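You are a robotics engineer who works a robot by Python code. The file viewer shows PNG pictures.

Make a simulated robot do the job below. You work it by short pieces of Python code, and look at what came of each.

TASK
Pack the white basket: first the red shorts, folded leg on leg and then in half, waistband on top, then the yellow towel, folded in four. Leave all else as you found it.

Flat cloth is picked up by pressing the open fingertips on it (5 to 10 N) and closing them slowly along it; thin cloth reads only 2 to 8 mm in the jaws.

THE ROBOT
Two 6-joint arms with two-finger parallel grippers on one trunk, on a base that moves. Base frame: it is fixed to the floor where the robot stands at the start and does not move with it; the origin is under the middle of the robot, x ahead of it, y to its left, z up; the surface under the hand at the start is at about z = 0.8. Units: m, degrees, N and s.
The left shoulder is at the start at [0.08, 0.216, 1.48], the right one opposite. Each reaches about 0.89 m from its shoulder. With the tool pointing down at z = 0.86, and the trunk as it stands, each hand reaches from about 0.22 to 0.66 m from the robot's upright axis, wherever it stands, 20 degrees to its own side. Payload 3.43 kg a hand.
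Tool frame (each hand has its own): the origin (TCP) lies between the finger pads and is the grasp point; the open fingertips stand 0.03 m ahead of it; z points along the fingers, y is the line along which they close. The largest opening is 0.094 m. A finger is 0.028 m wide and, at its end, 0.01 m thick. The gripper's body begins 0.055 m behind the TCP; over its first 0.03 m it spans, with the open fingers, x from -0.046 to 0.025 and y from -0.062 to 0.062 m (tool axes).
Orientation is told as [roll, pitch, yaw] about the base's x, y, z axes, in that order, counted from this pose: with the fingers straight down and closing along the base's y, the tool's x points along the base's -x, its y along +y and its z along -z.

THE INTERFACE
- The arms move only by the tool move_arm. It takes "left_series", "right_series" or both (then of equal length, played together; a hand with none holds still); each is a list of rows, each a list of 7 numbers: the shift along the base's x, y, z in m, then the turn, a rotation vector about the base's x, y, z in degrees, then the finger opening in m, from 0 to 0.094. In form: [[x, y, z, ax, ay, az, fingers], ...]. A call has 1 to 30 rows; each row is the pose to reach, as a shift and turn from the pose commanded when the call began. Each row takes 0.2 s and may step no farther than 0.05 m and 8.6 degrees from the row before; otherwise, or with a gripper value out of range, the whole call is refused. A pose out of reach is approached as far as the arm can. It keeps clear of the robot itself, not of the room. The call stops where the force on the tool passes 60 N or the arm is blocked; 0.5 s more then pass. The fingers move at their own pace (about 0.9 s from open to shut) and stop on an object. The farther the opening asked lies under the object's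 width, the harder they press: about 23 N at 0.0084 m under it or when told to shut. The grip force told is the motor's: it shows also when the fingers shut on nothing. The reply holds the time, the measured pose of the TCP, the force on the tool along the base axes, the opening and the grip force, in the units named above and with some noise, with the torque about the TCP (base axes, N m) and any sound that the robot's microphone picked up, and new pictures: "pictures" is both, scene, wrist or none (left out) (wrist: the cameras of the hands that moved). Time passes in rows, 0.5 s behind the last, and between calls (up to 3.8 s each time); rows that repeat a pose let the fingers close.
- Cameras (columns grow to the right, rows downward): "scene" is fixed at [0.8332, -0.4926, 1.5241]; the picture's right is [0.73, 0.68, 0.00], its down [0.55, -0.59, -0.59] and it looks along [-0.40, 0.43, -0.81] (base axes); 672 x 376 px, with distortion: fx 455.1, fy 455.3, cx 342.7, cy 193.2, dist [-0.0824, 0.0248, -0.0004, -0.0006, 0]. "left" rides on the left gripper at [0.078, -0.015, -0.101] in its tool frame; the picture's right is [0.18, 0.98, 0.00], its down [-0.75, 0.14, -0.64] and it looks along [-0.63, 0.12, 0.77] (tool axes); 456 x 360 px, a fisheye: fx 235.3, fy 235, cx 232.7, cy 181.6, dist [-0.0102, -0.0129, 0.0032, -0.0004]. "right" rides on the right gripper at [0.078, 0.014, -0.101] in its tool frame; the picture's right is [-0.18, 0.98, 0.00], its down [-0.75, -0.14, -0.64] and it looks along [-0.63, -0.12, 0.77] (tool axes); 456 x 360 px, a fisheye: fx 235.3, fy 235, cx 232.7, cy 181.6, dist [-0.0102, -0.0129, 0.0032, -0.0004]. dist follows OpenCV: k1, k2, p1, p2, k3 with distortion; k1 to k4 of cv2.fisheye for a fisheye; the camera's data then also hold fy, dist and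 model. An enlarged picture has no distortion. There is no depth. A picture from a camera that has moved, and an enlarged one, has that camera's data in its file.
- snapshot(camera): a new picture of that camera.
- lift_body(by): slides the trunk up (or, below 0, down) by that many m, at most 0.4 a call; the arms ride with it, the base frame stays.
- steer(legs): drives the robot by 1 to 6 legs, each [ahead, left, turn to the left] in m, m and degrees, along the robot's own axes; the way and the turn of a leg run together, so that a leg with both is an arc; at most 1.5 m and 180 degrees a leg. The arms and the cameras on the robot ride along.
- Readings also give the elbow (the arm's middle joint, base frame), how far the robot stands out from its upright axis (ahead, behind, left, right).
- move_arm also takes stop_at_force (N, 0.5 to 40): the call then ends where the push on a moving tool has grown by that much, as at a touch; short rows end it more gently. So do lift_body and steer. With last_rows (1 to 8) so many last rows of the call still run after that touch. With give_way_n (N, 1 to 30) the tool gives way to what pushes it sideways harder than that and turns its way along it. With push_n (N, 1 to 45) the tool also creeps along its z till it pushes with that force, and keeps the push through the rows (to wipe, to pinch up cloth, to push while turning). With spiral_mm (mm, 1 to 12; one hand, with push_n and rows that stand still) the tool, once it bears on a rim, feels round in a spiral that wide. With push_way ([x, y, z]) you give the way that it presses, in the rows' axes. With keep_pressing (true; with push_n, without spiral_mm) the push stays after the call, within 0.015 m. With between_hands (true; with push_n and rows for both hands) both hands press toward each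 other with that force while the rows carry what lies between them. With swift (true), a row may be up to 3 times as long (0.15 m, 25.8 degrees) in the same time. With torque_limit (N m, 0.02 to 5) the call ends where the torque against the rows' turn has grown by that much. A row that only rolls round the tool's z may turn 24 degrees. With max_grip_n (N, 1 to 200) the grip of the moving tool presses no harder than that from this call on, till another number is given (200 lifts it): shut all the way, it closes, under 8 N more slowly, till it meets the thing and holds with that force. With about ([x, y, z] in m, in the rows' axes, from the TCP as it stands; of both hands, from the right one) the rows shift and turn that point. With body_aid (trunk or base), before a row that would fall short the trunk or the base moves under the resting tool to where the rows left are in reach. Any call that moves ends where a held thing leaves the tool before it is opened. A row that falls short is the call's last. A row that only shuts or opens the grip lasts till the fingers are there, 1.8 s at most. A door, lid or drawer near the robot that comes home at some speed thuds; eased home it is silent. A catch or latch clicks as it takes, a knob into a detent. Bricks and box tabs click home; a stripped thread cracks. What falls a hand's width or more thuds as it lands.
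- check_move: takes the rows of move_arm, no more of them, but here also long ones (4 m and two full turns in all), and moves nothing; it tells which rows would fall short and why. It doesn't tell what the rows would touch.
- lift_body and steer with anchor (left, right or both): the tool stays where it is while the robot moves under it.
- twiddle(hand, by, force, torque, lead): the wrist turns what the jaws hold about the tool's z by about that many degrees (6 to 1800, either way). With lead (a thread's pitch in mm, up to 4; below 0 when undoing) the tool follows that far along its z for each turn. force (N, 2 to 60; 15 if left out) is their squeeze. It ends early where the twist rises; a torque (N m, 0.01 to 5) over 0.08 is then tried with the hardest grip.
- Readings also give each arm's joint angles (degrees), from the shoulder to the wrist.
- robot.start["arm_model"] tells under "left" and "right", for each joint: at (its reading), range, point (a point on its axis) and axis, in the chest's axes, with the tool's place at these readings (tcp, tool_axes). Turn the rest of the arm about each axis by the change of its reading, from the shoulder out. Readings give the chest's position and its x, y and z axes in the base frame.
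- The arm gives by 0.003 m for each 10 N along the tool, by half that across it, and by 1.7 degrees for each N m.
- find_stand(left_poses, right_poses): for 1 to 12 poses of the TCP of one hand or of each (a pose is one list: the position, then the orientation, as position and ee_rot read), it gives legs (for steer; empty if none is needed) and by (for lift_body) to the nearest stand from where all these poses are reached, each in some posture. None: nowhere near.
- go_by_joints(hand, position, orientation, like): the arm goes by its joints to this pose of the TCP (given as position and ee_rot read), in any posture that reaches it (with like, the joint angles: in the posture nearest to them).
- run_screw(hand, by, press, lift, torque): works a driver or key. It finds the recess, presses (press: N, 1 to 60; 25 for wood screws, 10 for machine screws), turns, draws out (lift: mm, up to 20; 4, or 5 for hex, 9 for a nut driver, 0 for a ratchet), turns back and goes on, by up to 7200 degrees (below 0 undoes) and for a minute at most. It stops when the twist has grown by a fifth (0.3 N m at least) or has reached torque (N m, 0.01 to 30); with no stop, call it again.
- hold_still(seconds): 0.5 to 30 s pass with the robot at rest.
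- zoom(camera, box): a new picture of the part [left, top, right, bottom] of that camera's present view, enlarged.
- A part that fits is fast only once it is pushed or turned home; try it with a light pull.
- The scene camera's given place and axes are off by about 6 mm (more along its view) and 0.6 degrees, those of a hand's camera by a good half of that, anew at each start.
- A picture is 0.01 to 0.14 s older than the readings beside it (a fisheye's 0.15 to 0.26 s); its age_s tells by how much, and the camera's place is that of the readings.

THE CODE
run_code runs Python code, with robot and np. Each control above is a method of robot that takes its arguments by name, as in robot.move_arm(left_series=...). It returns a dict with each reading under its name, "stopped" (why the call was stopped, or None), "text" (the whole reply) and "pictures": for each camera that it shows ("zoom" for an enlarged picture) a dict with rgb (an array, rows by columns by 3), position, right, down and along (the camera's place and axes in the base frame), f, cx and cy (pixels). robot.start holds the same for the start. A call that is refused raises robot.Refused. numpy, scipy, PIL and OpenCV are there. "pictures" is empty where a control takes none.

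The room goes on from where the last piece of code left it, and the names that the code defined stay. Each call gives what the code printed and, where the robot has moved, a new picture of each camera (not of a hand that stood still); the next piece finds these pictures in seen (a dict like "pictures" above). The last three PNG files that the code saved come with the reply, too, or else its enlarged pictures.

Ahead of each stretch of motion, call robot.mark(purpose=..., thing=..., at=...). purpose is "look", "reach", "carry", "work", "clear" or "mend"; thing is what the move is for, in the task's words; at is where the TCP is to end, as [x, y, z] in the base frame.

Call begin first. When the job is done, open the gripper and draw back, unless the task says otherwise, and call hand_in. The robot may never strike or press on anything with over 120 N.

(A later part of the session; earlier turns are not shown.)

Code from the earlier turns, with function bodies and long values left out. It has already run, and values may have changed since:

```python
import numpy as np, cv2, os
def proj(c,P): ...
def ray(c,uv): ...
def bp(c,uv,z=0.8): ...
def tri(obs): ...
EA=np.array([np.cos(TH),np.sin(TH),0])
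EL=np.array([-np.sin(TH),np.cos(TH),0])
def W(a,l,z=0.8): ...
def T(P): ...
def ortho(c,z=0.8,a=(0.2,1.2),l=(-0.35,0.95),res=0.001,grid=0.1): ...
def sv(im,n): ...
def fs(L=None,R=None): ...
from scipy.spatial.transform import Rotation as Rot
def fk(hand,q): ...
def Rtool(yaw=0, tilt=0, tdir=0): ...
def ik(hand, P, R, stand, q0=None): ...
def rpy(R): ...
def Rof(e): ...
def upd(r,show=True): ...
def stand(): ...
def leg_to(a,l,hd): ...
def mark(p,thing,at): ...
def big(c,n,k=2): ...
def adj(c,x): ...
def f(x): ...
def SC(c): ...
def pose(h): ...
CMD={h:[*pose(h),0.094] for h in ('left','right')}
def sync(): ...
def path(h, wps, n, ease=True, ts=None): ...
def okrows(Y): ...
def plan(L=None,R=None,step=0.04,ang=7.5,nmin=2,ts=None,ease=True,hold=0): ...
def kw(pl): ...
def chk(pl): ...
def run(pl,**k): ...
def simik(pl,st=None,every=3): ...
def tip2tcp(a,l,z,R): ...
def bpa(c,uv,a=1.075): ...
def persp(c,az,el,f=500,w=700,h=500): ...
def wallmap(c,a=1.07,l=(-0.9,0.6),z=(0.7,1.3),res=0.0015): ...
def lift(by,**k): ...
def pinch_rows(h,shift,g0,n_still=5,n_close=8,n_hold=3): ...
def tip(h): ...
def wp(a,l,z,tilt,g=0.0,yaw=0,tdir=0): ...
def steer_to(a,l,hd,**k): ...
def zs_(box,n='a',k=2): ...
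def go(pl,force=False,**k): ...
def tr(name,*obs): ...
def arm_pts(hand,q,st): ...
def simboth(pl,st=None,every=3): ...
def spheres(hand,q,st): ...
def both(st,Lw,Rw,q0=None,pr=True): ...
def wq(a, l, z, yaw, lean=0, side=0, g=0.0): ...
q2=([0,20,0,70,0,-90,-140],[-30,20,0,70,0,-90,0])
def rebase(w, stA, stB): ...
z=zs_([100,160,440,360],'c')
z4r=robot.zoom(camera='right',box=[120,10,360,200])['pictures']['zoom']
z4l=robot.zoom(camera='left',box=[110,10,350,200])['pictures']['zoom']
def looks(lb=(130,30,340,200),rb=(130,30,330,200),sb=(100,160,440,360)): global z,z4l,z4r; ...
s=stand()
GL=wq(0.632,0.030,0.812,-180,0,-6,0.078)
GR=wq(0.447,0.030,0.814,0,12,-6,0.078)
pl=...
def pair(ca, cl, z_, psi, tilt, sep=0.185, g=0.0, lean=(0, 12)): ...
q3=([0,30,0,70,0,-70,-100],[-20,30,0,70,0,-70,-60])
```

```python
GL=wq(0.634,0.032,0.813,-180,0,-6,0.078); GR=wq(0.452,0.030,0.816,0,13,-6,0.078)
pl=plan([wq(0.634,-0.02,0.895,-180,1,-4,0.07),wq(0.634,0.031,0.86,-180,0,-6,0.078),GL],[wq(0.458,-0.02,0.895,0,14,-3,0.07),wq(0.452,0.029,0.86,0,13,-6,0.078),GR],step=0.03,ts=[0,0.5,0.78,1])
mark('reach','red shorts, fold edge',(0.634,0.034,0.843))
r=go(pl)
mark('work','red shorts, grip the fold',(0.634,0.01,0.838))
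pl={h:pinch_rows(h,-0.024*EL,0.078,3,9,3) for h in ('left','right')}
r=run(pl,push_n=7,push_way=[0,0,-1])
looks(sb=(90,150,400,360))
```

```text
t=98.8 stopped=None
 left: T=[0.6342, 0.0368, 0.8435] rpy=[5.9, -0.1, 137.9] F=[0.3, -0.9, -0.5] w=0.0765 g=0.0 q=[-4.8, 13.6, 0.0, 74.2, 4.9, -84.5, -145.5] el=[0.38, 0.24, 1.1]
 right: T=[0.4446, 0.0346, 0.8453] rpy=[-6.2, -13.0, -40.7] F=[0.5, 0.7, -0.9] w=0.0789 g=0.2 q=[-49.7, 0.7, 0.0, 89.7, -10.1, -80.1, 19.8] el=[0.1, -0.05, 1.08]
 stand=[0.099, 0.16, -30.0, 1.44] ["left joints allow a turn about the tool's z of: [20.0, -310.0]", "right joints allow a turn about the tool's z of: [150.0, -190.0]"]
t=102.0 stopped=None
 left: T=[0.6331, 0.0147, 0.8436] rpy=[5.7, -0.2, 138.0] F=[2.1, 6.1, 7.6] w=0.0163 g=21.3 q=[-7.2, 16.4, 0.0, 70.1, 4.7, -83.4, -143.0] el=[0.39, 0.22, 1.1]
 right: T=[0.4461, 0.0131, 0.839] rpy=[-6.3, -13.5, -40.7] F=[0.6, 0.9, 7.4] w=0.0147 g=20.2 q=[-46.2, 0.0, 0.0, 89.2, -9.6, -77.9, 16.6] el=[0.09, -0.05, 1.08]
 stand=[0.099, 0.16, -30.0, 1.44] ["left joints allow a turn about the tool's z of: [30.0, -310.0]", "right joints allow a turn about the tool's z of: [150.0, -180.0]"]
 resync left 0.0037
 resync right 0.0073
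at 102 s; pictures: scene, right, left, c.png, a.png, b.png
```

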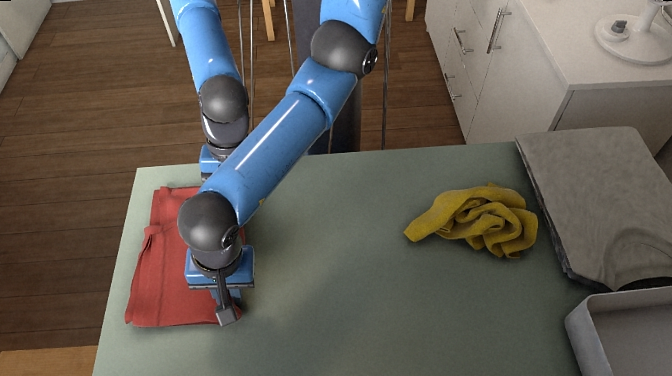

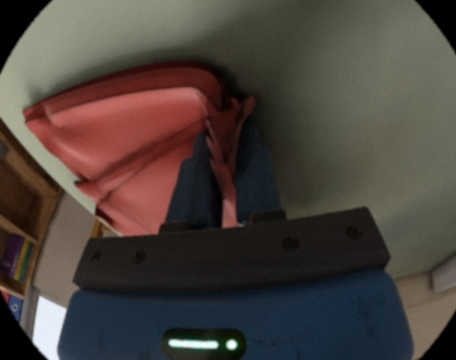

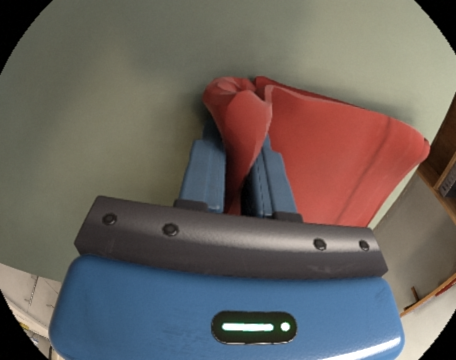

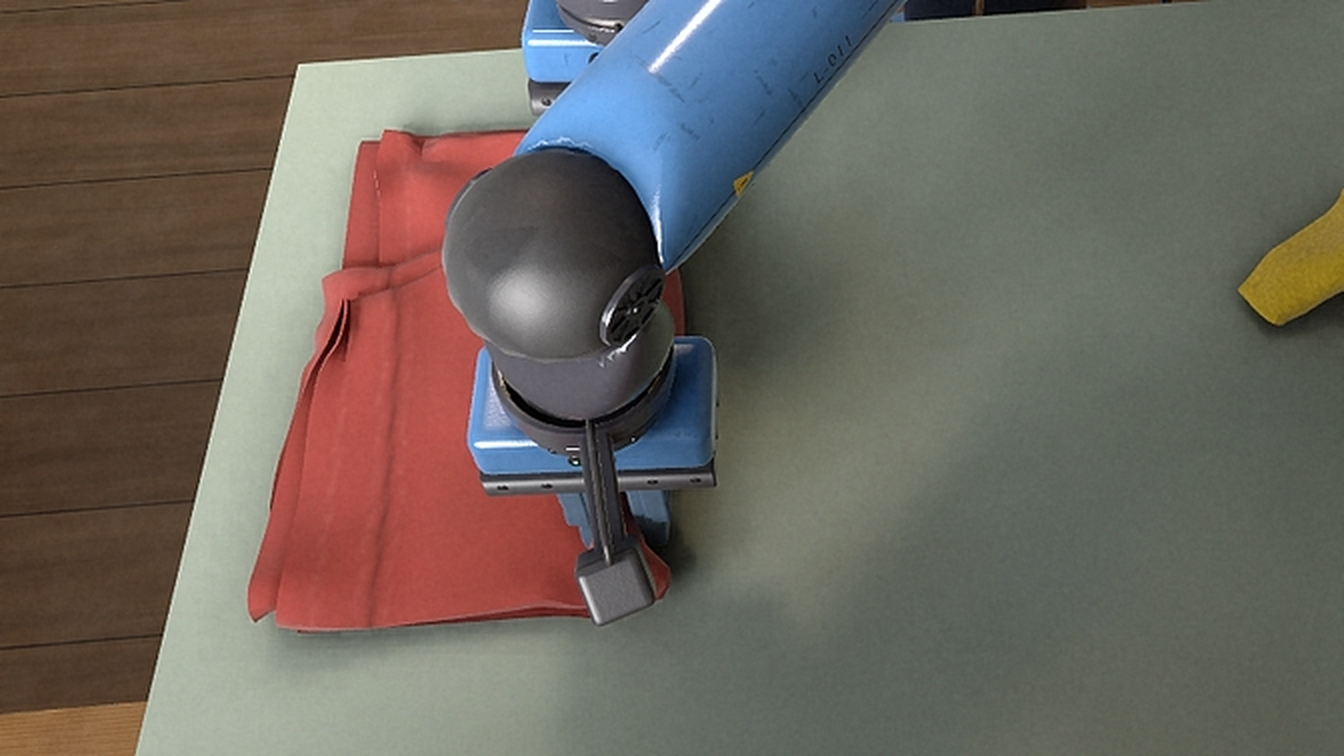

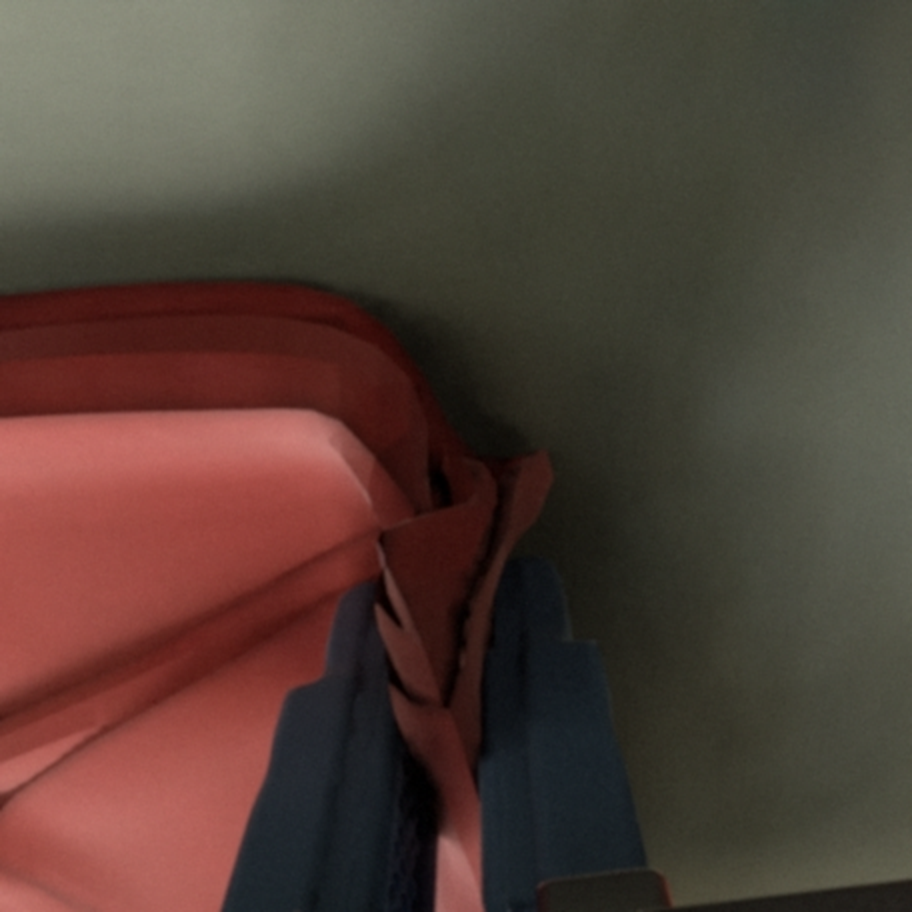

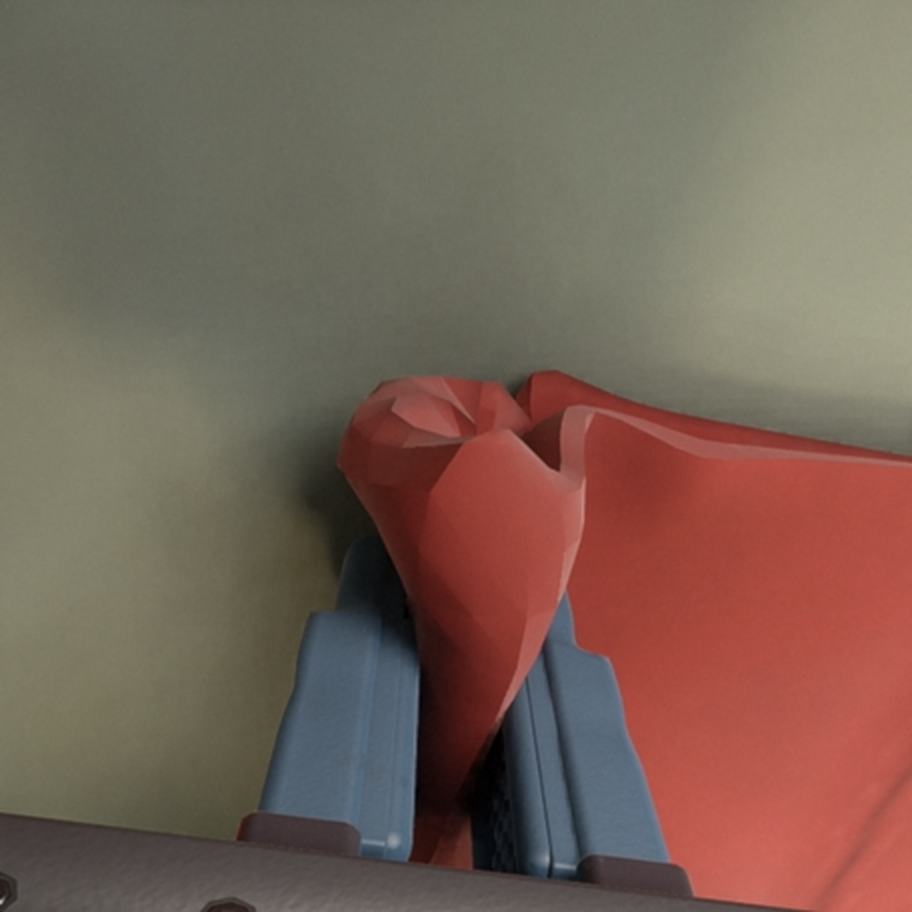

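```python
for h in CMD: CMD[h][2]=0.0
print(tip('left'),tip('right'))
SEP=0.180; LN=(0,13)
ws=[pair(0.543,0.0,0.89,0,10,SEP,0,LN),pair(0.55,-0.01,1.0,10,20,SEP,0,LN),pair(0.565,-0.01,1.08,35,30,SEP,0,LN),pair(0.585,-0.02,1.125,52,38,SEP,0,LN)]
pl=plan([w[0] for w in ws],[w[1] for w in ws],step=0.03,ang=6,ts=[0,0.22,0.5,0.77,1]); simboth(pl,every=4)
mark('carry','red shorts to the white basket',(0.80,0.81,0.86))
r=go(pl)
looks(lb=(60,10,400,230),rb=(60,10,400,230),sb=(60,80,400,360))
```

```text
[0.63297846 0.01170797 0.81374851] [0.45317107 0.00995167 0.81000507]
[0.1, 0.16, -30.0, 1.44] err 0.0 0.0 clr 0.037 11 17 [-7, 15, 0, 79, 6, -90, -142] [-47, 0, 0, 97, -11, -87, 16] el [0.38, 0.23, 1.1] [0.09, -0.06, 1.08]
[0.1, 0.16, -30.0, 1.44] err 0.0 0.0 clr 0.041 11 17 [-6, 14, 0, 93, 10, -99, -141] [-48, 1, 0, 108, -16, -100, 11] el [0.38, 0.24, 1.1] [0.1, -0.05, 1.08]
[0.1, 0.16, -30.0, 1.44] err 0.0 0.0 clr 0.071 12 17 [-2, 13, 0, 108, 15, -106, -130] [-48, 4, 0, 119, -23, -110, -7] el [0.38, 0.24, 1.1] [0.12, -0.05, 1.08]
[0.1, 0.16, -30.0, 1.44] err 0.0 0.0 clr 0.097 22 22 [0, 9, 0, 125, 14, -107, -111] [-43, 6, 0, 127, -23, -108, -35] el [0.35, 0.26, 1.09] [0.13, -0.05, 1.08]
[0.1, 0.16, -30.0, 1.44] err 0.0 0.0 clr 0.096 22 22 [-2, 7, 0, 133, 7, -105, -98] [-37, 8, 0, 130, -18, -104, -53] el [0.34, 0.27, 1.08] [0.14, -0.06, 1.09]
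[0.1, 0.16, -30.0, 1.44] err 0.0 0.0 clr 0.097 22 22 [-4, 6, 0, 135, 3, -104, -93] [-34, 9, 0, 131, -14, -101, -60] el [0.34, 0.27, 1.08] [0.15, -0.06, 1.09]
t=107.5 stopped=None
 left: T=[0.6261, 0.0602, 1.1441] rpy=[38.2, 0.1, -170.2] F=[-2.8, -1.9, -4.0] w=0.0133 g=14.7 q=[-4.0, 5.5, 0.0, 135.1, 2.5, -102.5, -92.7] el=[0.34, 0.27, 1.08]
 right: T=[0.5109, -0.0877, 1.1438] rpy=[-38.6, -9.8, 17.8] F=[2.6, 1.4, -1.3] w=0.0137 g=17.9 q=[-33.3, 8.5, 0.0, 130.3, -13.6, -100.8, -60.4] el=[0.15, -0.06, 1.09]
 stand=[0.099, 0.16, -30.0, 1.44] ["left joints allow a turn about the tool's z of: [80.0, -260.0]", "right joints allow a turn about the tool's z of: [230.0, -110.0]"]
 resync left 0.005
 resync right 0.0049
at 108 s; pictures: scene, right, left, c.png, a.png, b.png
```

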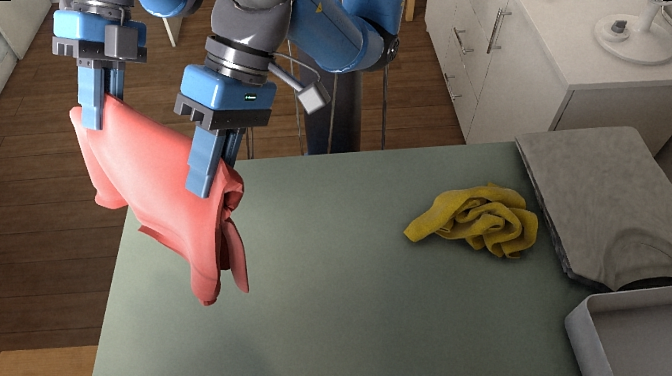

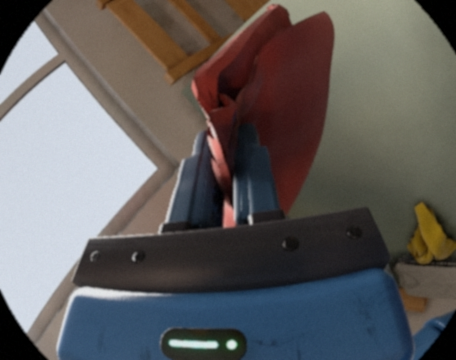

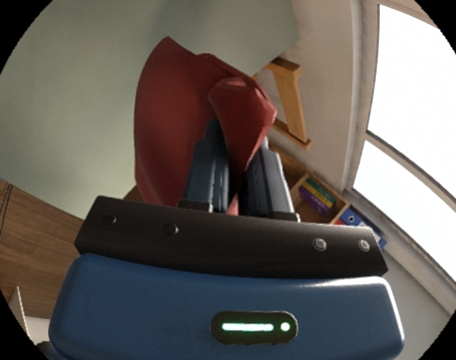

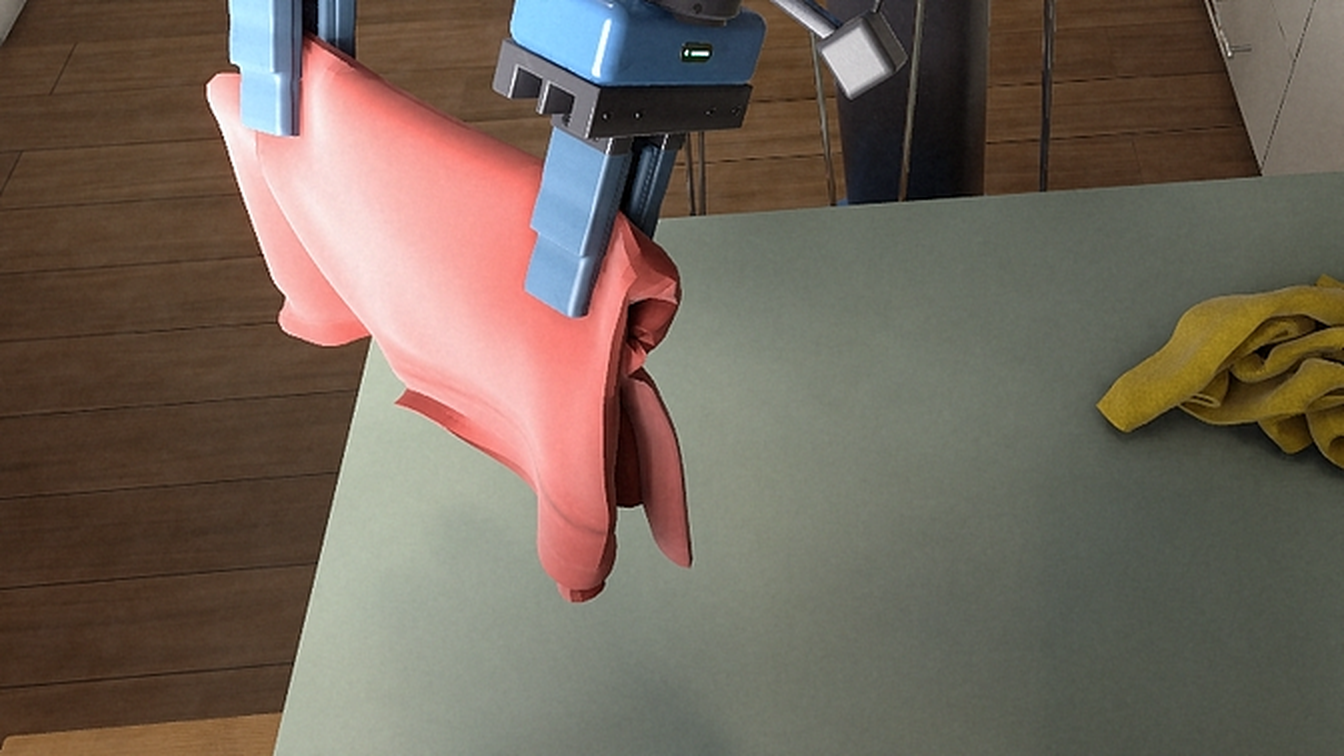

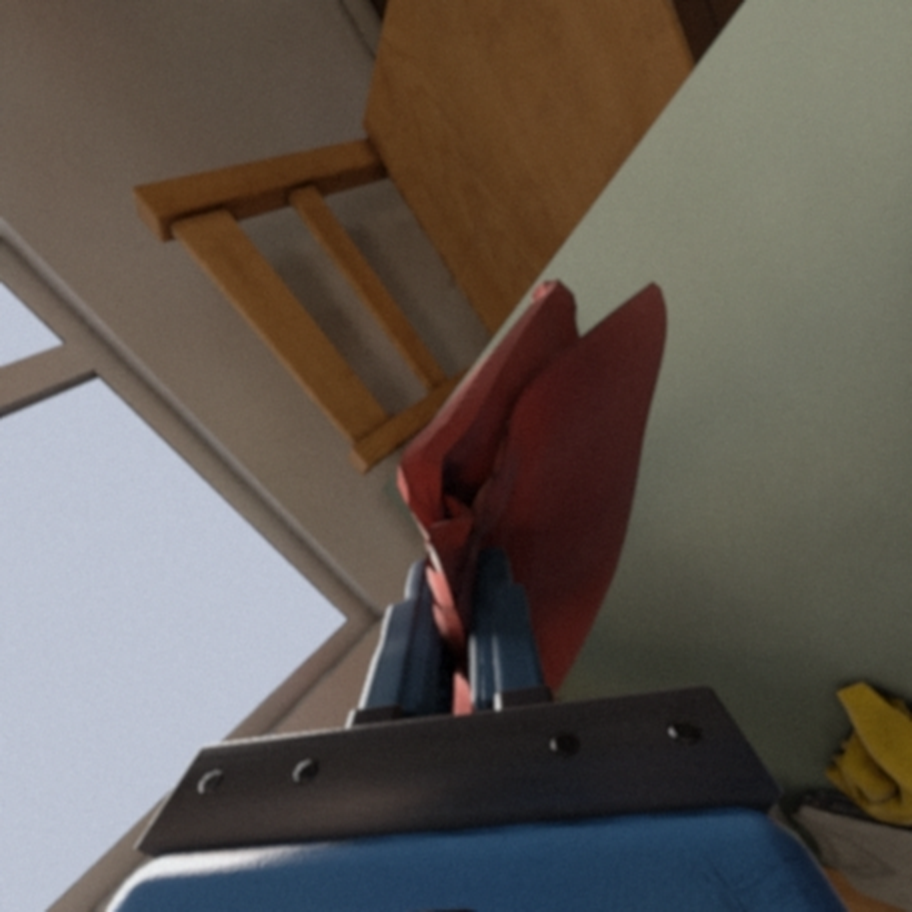

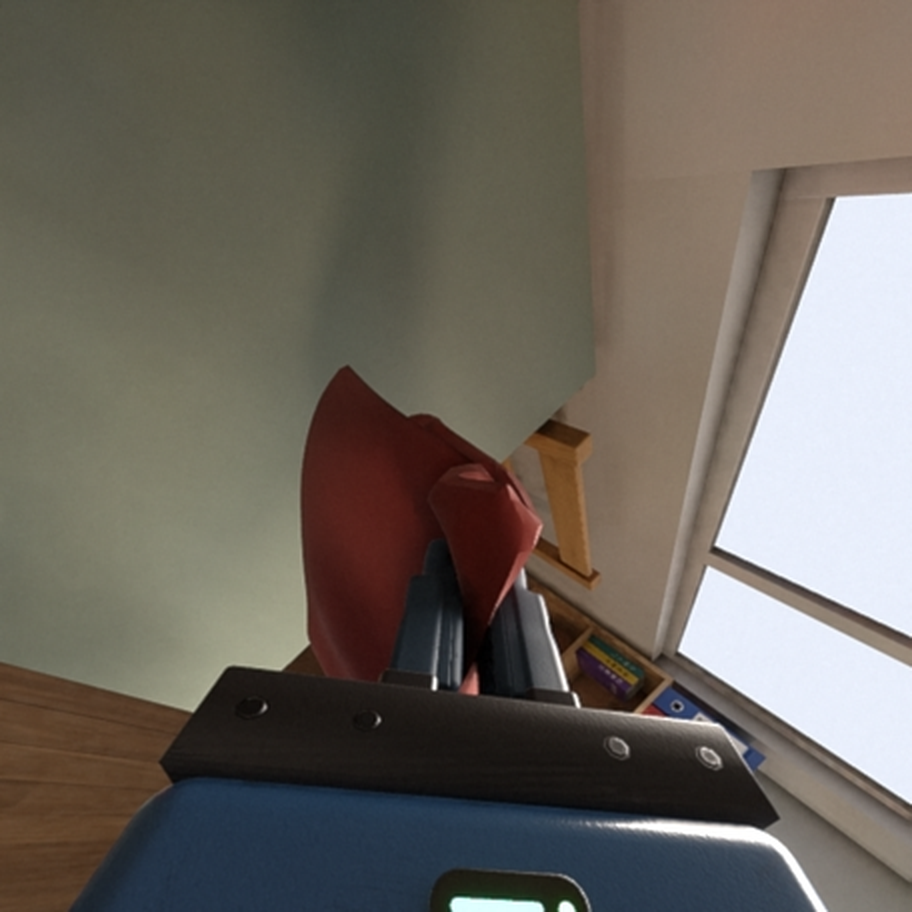

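```python
tl,trr=tip('left'),tip('right'); ctr=(tl+trr)/2; ex=(tl-trr)[:2]; ex/=np.linalg.norm(ex); fw=np.array([ex[1],-ex[0]])
for nm,obs in dict(hem_in=[(z4l,(346,366)),(z,(690,567))],waist_seam=[(z4l,(425,415)),(z,(585,602))],hem_out_top=[(z4r,(545,283)),(z,(282,325))]).items():
    P=T(tr(nm,*obs)); d=P-ctr; print('   lateral',round(d[:2]@ex,3),'forward',round(d[:2]@fw,3),'down',round(d[2],3))
print('bottom-leg outer hem corner at z-0.17',[(round((p-ctr)[:2]@ex,3),round((p-ctr)[:2]@fw,3)) for p in [T(bp(z4r,(327,141),ctr[2]-0.17))]])
r=steer_to(0.175,0.46,14)
looks(lb=(60,10,400,230),rb=(60,10,400,230),sb=(430,100,672,376))
```

```text
hem_in [0.6909 0.067  0.9478] [[1.3, 2.9], [2.8, 0.7]]
   lateral 0.136 forward 0.028 down -0.173
waist_seam [0.7154 0.0215 0.9691] [[1.2, 3.5], [4.3, 1.6]]
   lateral 0.115 forward 0.076 down -0.152
hem_out_top [ 0.5295 -0.1702  0.9716] [[-1.8, -1.1], [2.1, -0.2]]
   lateral -0.15 forward 0.048 down -0.149
bottom-leg outer hem corner at z-0.17 [(np.float64(-0.142), np.float64(-0.002))]
leg [3.50e-02 3.15e-01 4.40e+01]
t=111.8 stopped=None
 left: T=[0.6323, 0.7514, 1.1435] rpy=[38.2, 0.2, -126.7] F=[-1.9, -3.5, -2.9] w=0.013 g=14.4 q=[-4.2, 5.5, 0.0, 135.1, 2.1, -102.4, -92.6] el=[0.28, 0.7, 1.08]
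 right: T=[0.6494, 0.5645, 1.1435] rpy=[-38.6, -9.7, 61.0] F=[-1.0, -1.2, 0.5] w=0.0133 g=17.3 q=[-33.4, 8.5, 0.0, 130.3, -13.8, -100.8, -60.3] el=[0.37, 0.33, 1.09]
 stand=[0.183, 0.464, 13.3, 1.44] []
at 112 s; pictures: scene, right, left, c.png, a.png, b.png
```

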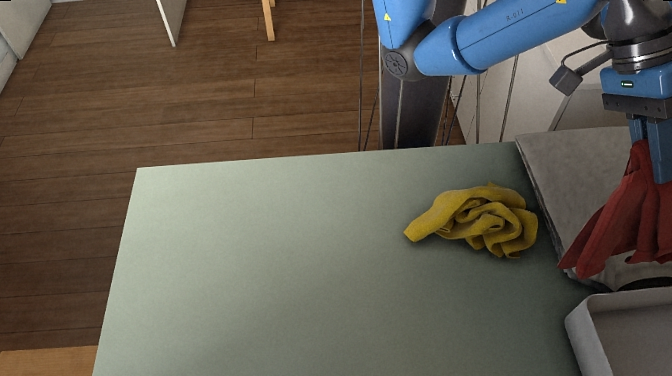

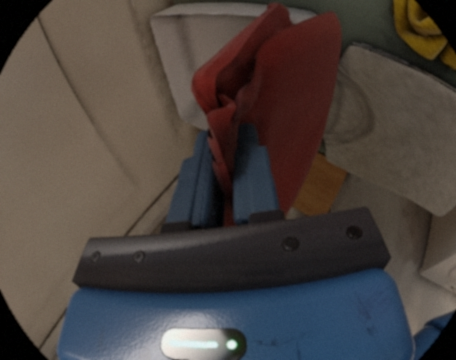

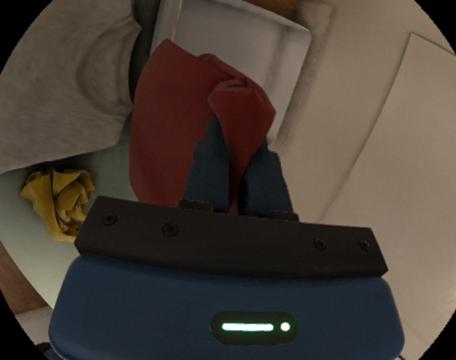

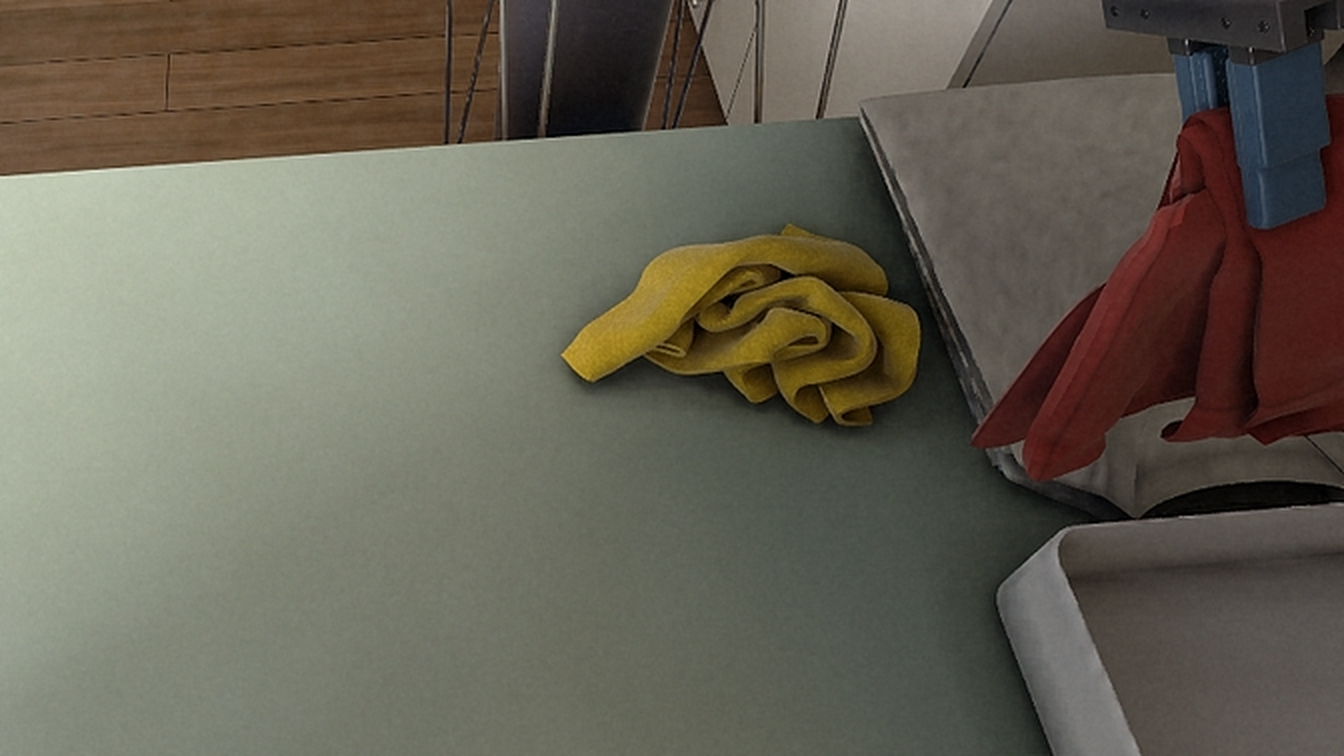

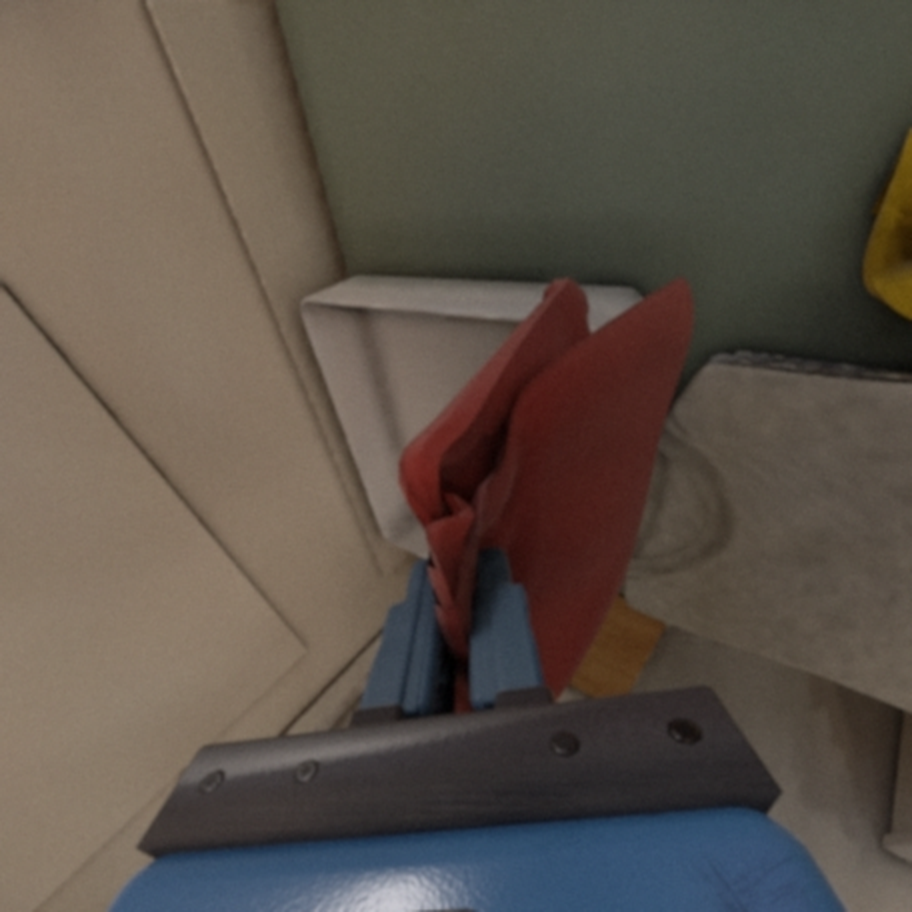

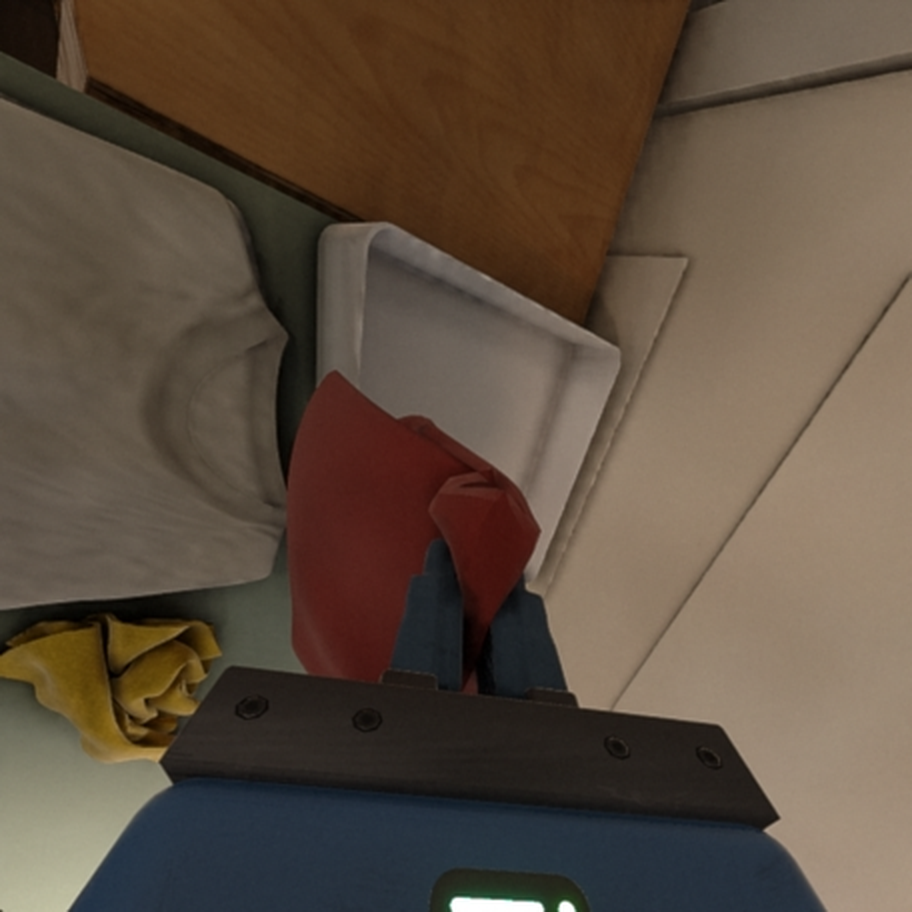

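```python
for zz in (0.88,0.887,0.895):
    print(zz,'L',T(bp(z4l,np.array([(383,226),(364,270),(450,256),(585,331),(617,353),(600,420),(533,575)])/2,zz)).round(3)[:,:2].tolist())
    print('   R',T(bp(z4r,np.array([(303,304),(330,304),(510,320),(340,420),(385,540)])/2,zz)).round(3)[:,:2].tolist())
tr('far-left rim',(z4l,(619,353)),(z4r,(385,540)))
tr('far-right rim',(z4l,(530,585)),(z4r,(303,304)))
print('floor',T(bp(z4l,np.array([(318,300),(322,232)])/2,0.8)).round(3), T(bp(z4r,np.array([(360,276),(630,287)])/2,0.8)).round(3))
tr('hem out',(z4r,(683,280)),(z,(973,445)))
tr('hem out top',(z4r,(562,279)),(z,(1035,480)))
print(tip('left'),tip('right'))
ZT2=z4l
```

```text
0.88 L [[0.726, 0.881], [0.714, 0.855], [0.783, 0.884], [0.971, 0.883], [1.044, 0.88], [1.064, 0.81], [1.053, 0.572]]
   R [[1.056, 0.566], [1.011, 0.563], [0.795, 0.562], [1.067, 0.687], [1.066, 0.895]]
0.887 L [[0.722, 0.879], [0.711, 0.854], [0.778, 0.882], [0.962, 0.882], [1.033, 0.878], [1.054, 0.81], [1.042, 0.578]]
   R [[1.046, 0.563], [1.002, 0.561], [0.79, 0.56], [1.057, 0.682], [1.056, 0.885]]
0.895 L [[0.718, 0.878], [0.707, 0.853], [0.773, 0.881], [0.952, 0.88], [1.022, 0.877], [1.041, 0.81], [1.03, 0.584]]
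   R [[1.034, 0.561], [0.991, 0.558], [0.786, 0.557], [1.045, 0.676], [1.044, 0.874]]
far-left rim [1.0494 0.8808 0.8848] [[2.3, 0.7], [1.6, -0.5]]
far-right rim [1.0394 0.5614 0.8906] [[0.3, 0.1], [0.5, -0.2]]
floor [[0.714 0.833 0.8  ]
 [0.717 0.875 0.8  ]] [[1.045 0.561 0.8  ]
 [0.731 0.559 0.8  ]]
hem out [0.6673 0.5281 0.9009] [[1.5, -2.2], [1.8, 0.3]]
hem out top [0.715  0.5185 0.9579] [[-0.2, 0.6], [-0.6, -0.0]]
[0.65078893 0.75320646 1.11992444] [0.66671251 0.57256525 1.12038958]
at 112 s; pictures: none, as the robot has not moved
```

```python
w=pair(0.955,0.727,1.12,90,42,SEP,0,LN)
pl=plan([w[0]],[w[1]],step=0.03); simboth(pl,every=5)
r=go(pl)
r=lift(-0.115)
looks(lb=(60,10,400,230),rb=(60,10,400,230),sb=(500,200,672,376))
print(tip('left'),tip('right'))
```

```text
[0.18, 0.46, 13.3, 1.44] err 0.0 0.0 clr 0.096 22 22 [-3, 17, 0, 117, 4, -95, -95] [-27, 18, 0, 115, -11, -94, -63] el [0.35, 0.72, 1.11] [0.42, 0.37, 1.11]
[0.18, 0.46, 13.3, 1.44] err 0.0 0.0 clr 0.096 22 22 [-2, 35, 0, 86, 7, -81, -99] [-21, 33, 0, 89, -10, -80, -64] el [0.44, 0.74, 1.16] [0.5, 0.4, 1.16]
[0.18, 0.46, 13.3, 1.44] err 0.0 0.0 clr 0.097 22 22 [-1, 47, 0, 64, 9, -69, -102] [-19, 43, 0, 70, -10, -70, -63] el [0.49, 0.75, 1.22] [0.54, 0.42, 1.2]
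t=118.9 stopped=None
 left: T=[0.9358, 0.8149, 1.1421] rpy=[41.8, 0.0, -131.8] F=[-0.2, -1.3, -4.0] w=0.013 g=13.9 q=[-1.3, 47.5, 0.0, 62.4, 8.3, -68.8, -101.8] el=[0.49, 0.75, 1.22]
 right: T=[0.936, 0.6288, 1.1411] rpy=[-42.7, -9.7, 56.8] F=[-1.4, 0.1, -0.1] w=0.0133 g=17.5 q=[-19.1, 43.9, 0.0, 68.3, -9.6, -69.6, -63.0] el=[0.54, 0.42, 1.2]
 stand=[0.183, 0.464, 13.2, 1.44] ["left joints allow a turn about the tool's z of: [70.0, -270.0]", "right joints allow a turn about the tool's z of: [230.0, -110.0]"]
t=120.9 stopped=None
 left: T=[0.9348, 0.8154, 1.0288] rpy=[41.8, 0.0, -131.8] F=[-0.8, -1.8, -2.9] w=0.013 g=13.8 q=[-1.2, 47.5, 0.0, 62.6, 8.3, -69.1, -101.8] el=[0.49, 0.75, 1.11]
 right: T=[0.9351, 0.6289, 1.0277] rpy=[-42.7, -9.7, 56.8] F=[-1.0, -1.4, -1.2] w=0.0133 g=17.4 q=[-19.1, 43.9, 0.0, 68.5, -9.6, -69.8, -63.0] el=[0.54, 0.42, 1.09]
 stand=[0.183, 0.464, 13.2, 1.325] []
[0.95483334 0.81542685 1.00643572] [0.95458705 0.63569269 1.00596776]
at 121 s; pictures: scene, right, left, c.png, a.png, b.png
```

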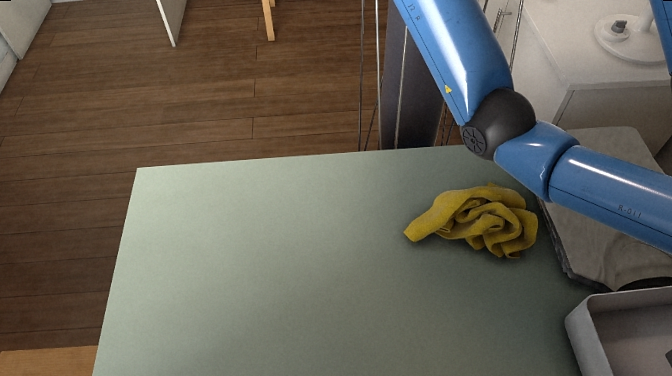

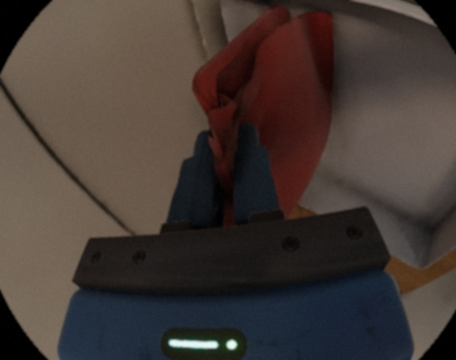

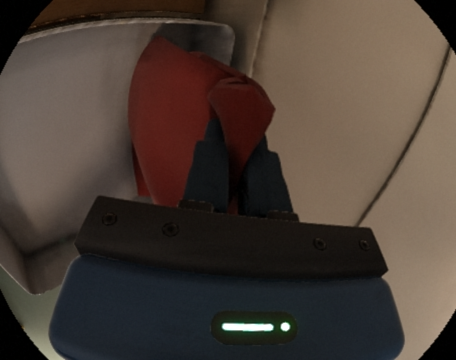

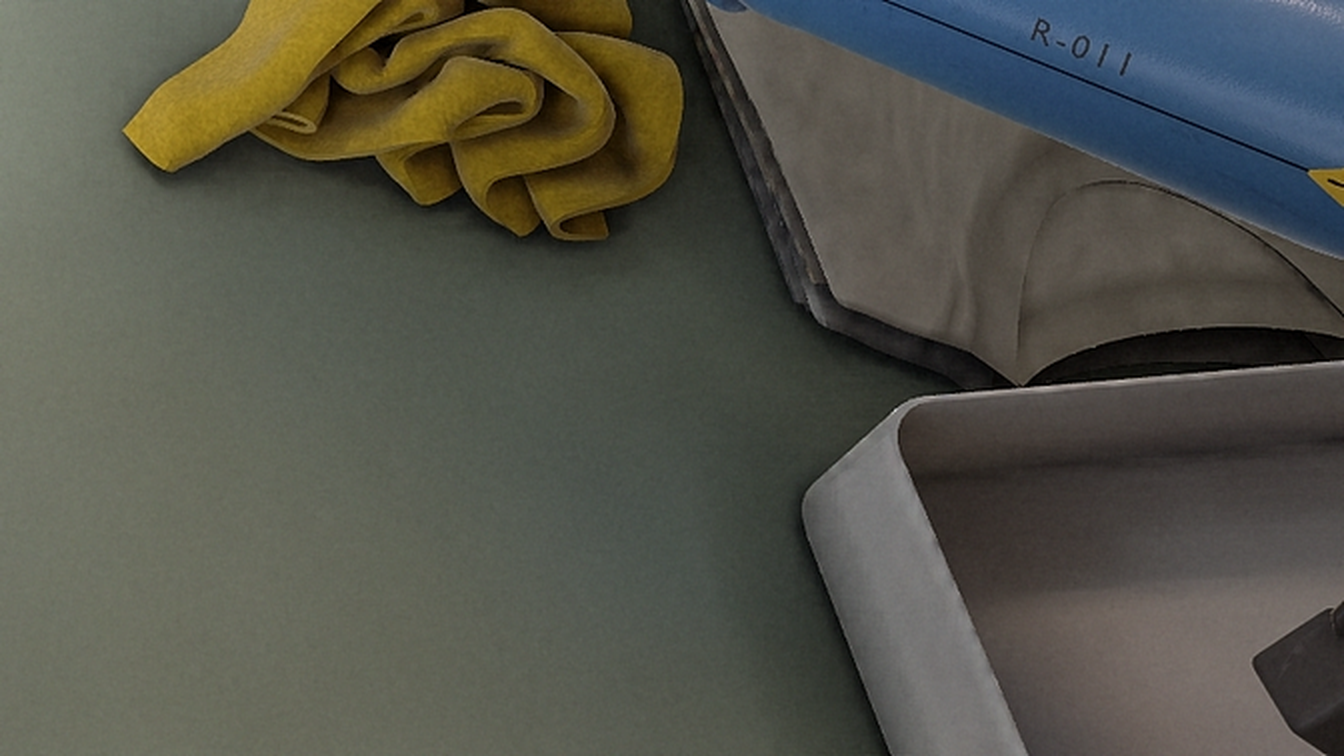

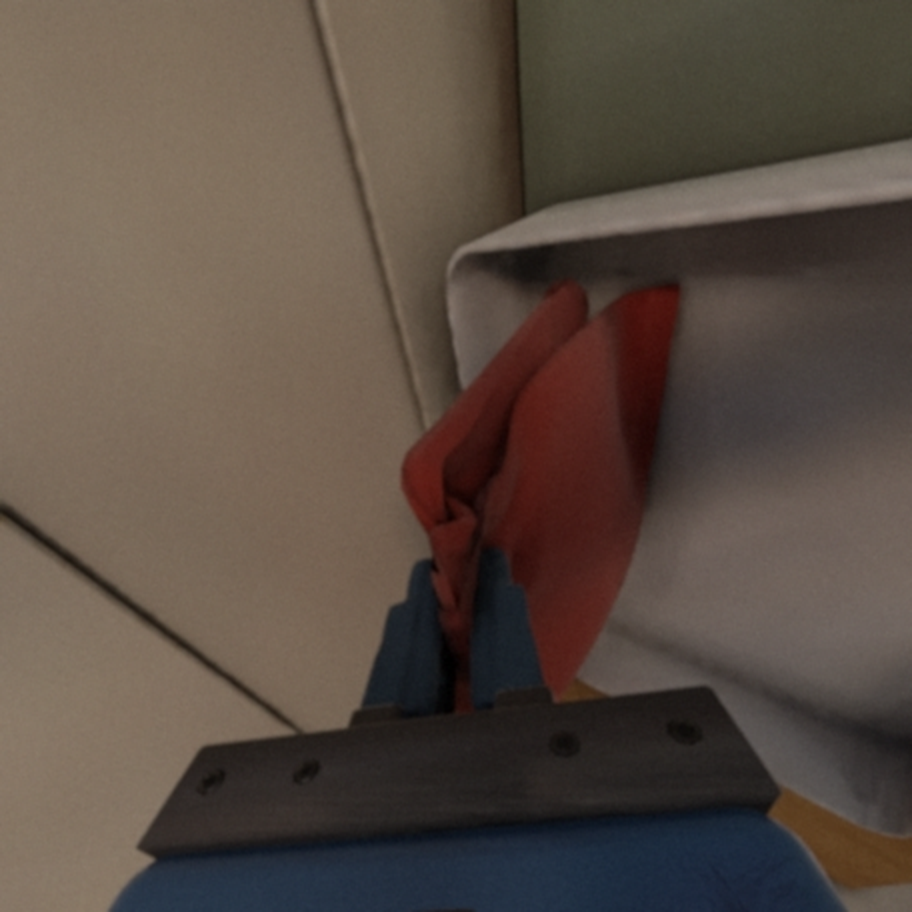

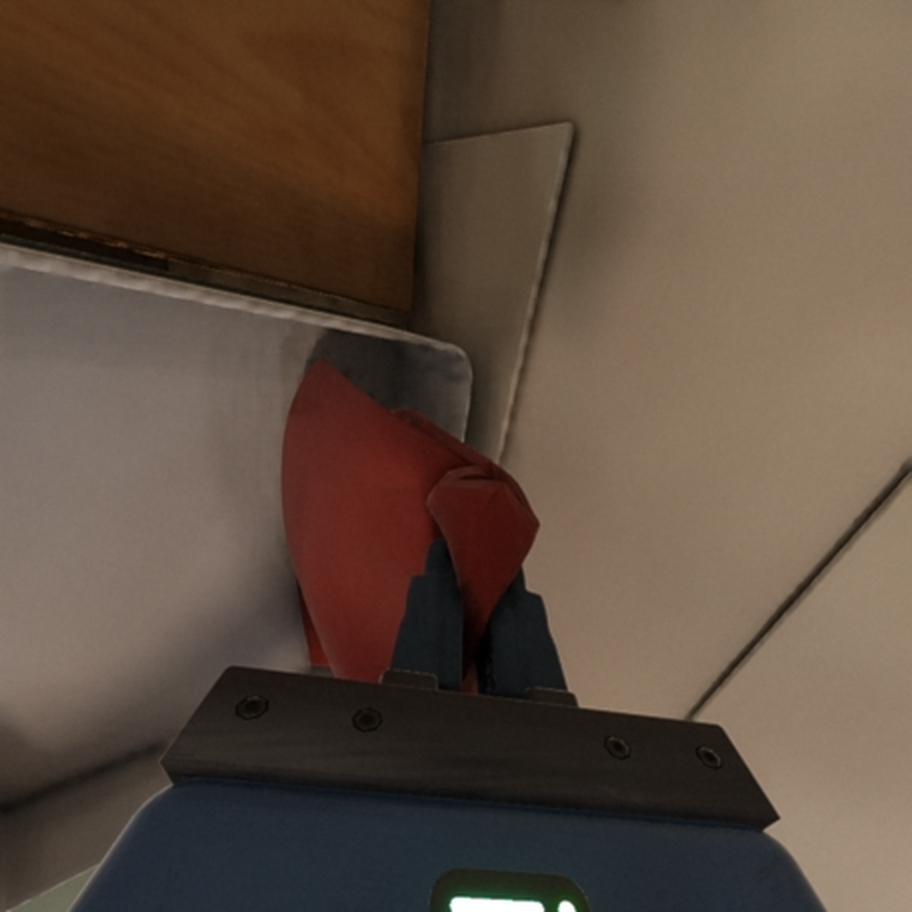

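```python
print(T(bp(z4r,np.array([(680,285),(640,500)])/2,0.806)).round(3),T(bp(z4l,np.array([(322,358)])/2,0.825)).round(3))
ws=[pair(0.925,0.727,0.988,90,42,SEP,0,LN),pair(0.865,0.727,0.922,90,32,SEP,0,LN),pair(0.812,0.727,0.862,90,14,SEP,0,LN),pair(0.797,0.727,0.834,90,5,SEP,0,LN)]
pl=plan([w[0] for w in ws],[w[1] for w in ws],step=0.022,ang=5); simboth(pl,every=4)
r=go(pl)
looks(lb=(60,10,420,230),rb=(40,10,400,230),sb=(500,200,672,376))
print(tip('left'),tip('right'))
```

```text
[[0.962 0.594 0.806]
 [0.959 0.721 0.806]] [0.982 0.864 0.825]
[0.18, 0.46, 13.2, 1.32] err 0.0 0.0 clr 0.097 22 22 [0, 38, 0, 75, 9, -73, -102] [-22, 36, 0, 78, -11, -72, -61] el [0.46, 0.75, 1.06] [0.51, 0.41, 1.05]
[0.18, 0.46, 13.2, 1.32] err 0.0 0.0 clr 0.097 22 22 [0, 34, 0, 76, 7, -81, -103] [-23, 32, 0, 78, -6, -79, -58] el [0.44, 0.75, 1.04] [0.49, 0.4, 1.04]
[0.18, 0.46, 13.2, 1.32] err 0.0 0.0 clr 0.097 22 22 [0, 35, 0, 68, 3, -90, -103] [-22, 33, 0, 72, 3, -85, -56] el [0.45, 0.75, 1.05] [0.5, 0.4, 1.04]
[0.18, 0.46, 13.2, 1.32] err 0.0 0.0 clr 0.097 22 22 [-1, 39, 0, 57, 1, -92, -102] [-21, 36, 0, 62, 8, -87, -56] el [0.46, 0.75, 1.07] [0.51, 0.41, 1.05]
t=125.9 stopped=None
 left: T=[0.7938, 0.8164, 0.8643] rpy=[5.5, -0.2, -132.4] F=[-0.6, -1.3, 1.0] w=0.0122 g=23.0 q=[-0.5, 39.9, 0.0, 56.3, 1.4, -90.9, -103.0] el=[0.46, 0.75, 1.07]
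 right: T=[0.7933, 0.6298, 0.8634] rpy=[-5.4, -13.2, 49.1] F=[-0.1, 1.5, 1.4] w=0.013 g=16.6 q=[-20.6, 36.3, 0.0, 61.6, 8.1, -86.2, -56.5] el=[0.51, 0.41, 1.06]
 stand=[0.183, 0.464, 13.2, 1.325] ["left joints allow a turn about the tool's z of: [70.0, -270.0]", "right joints allow a turn about the tool's z of: [220.0, -110.0]"]
[0.79664945 0.81632364 0.8344383 ] [0.79603262 0.63669461 0.83432226]
at 126 s; pictures: scene, right, left, c.png, a.png, b.png
```

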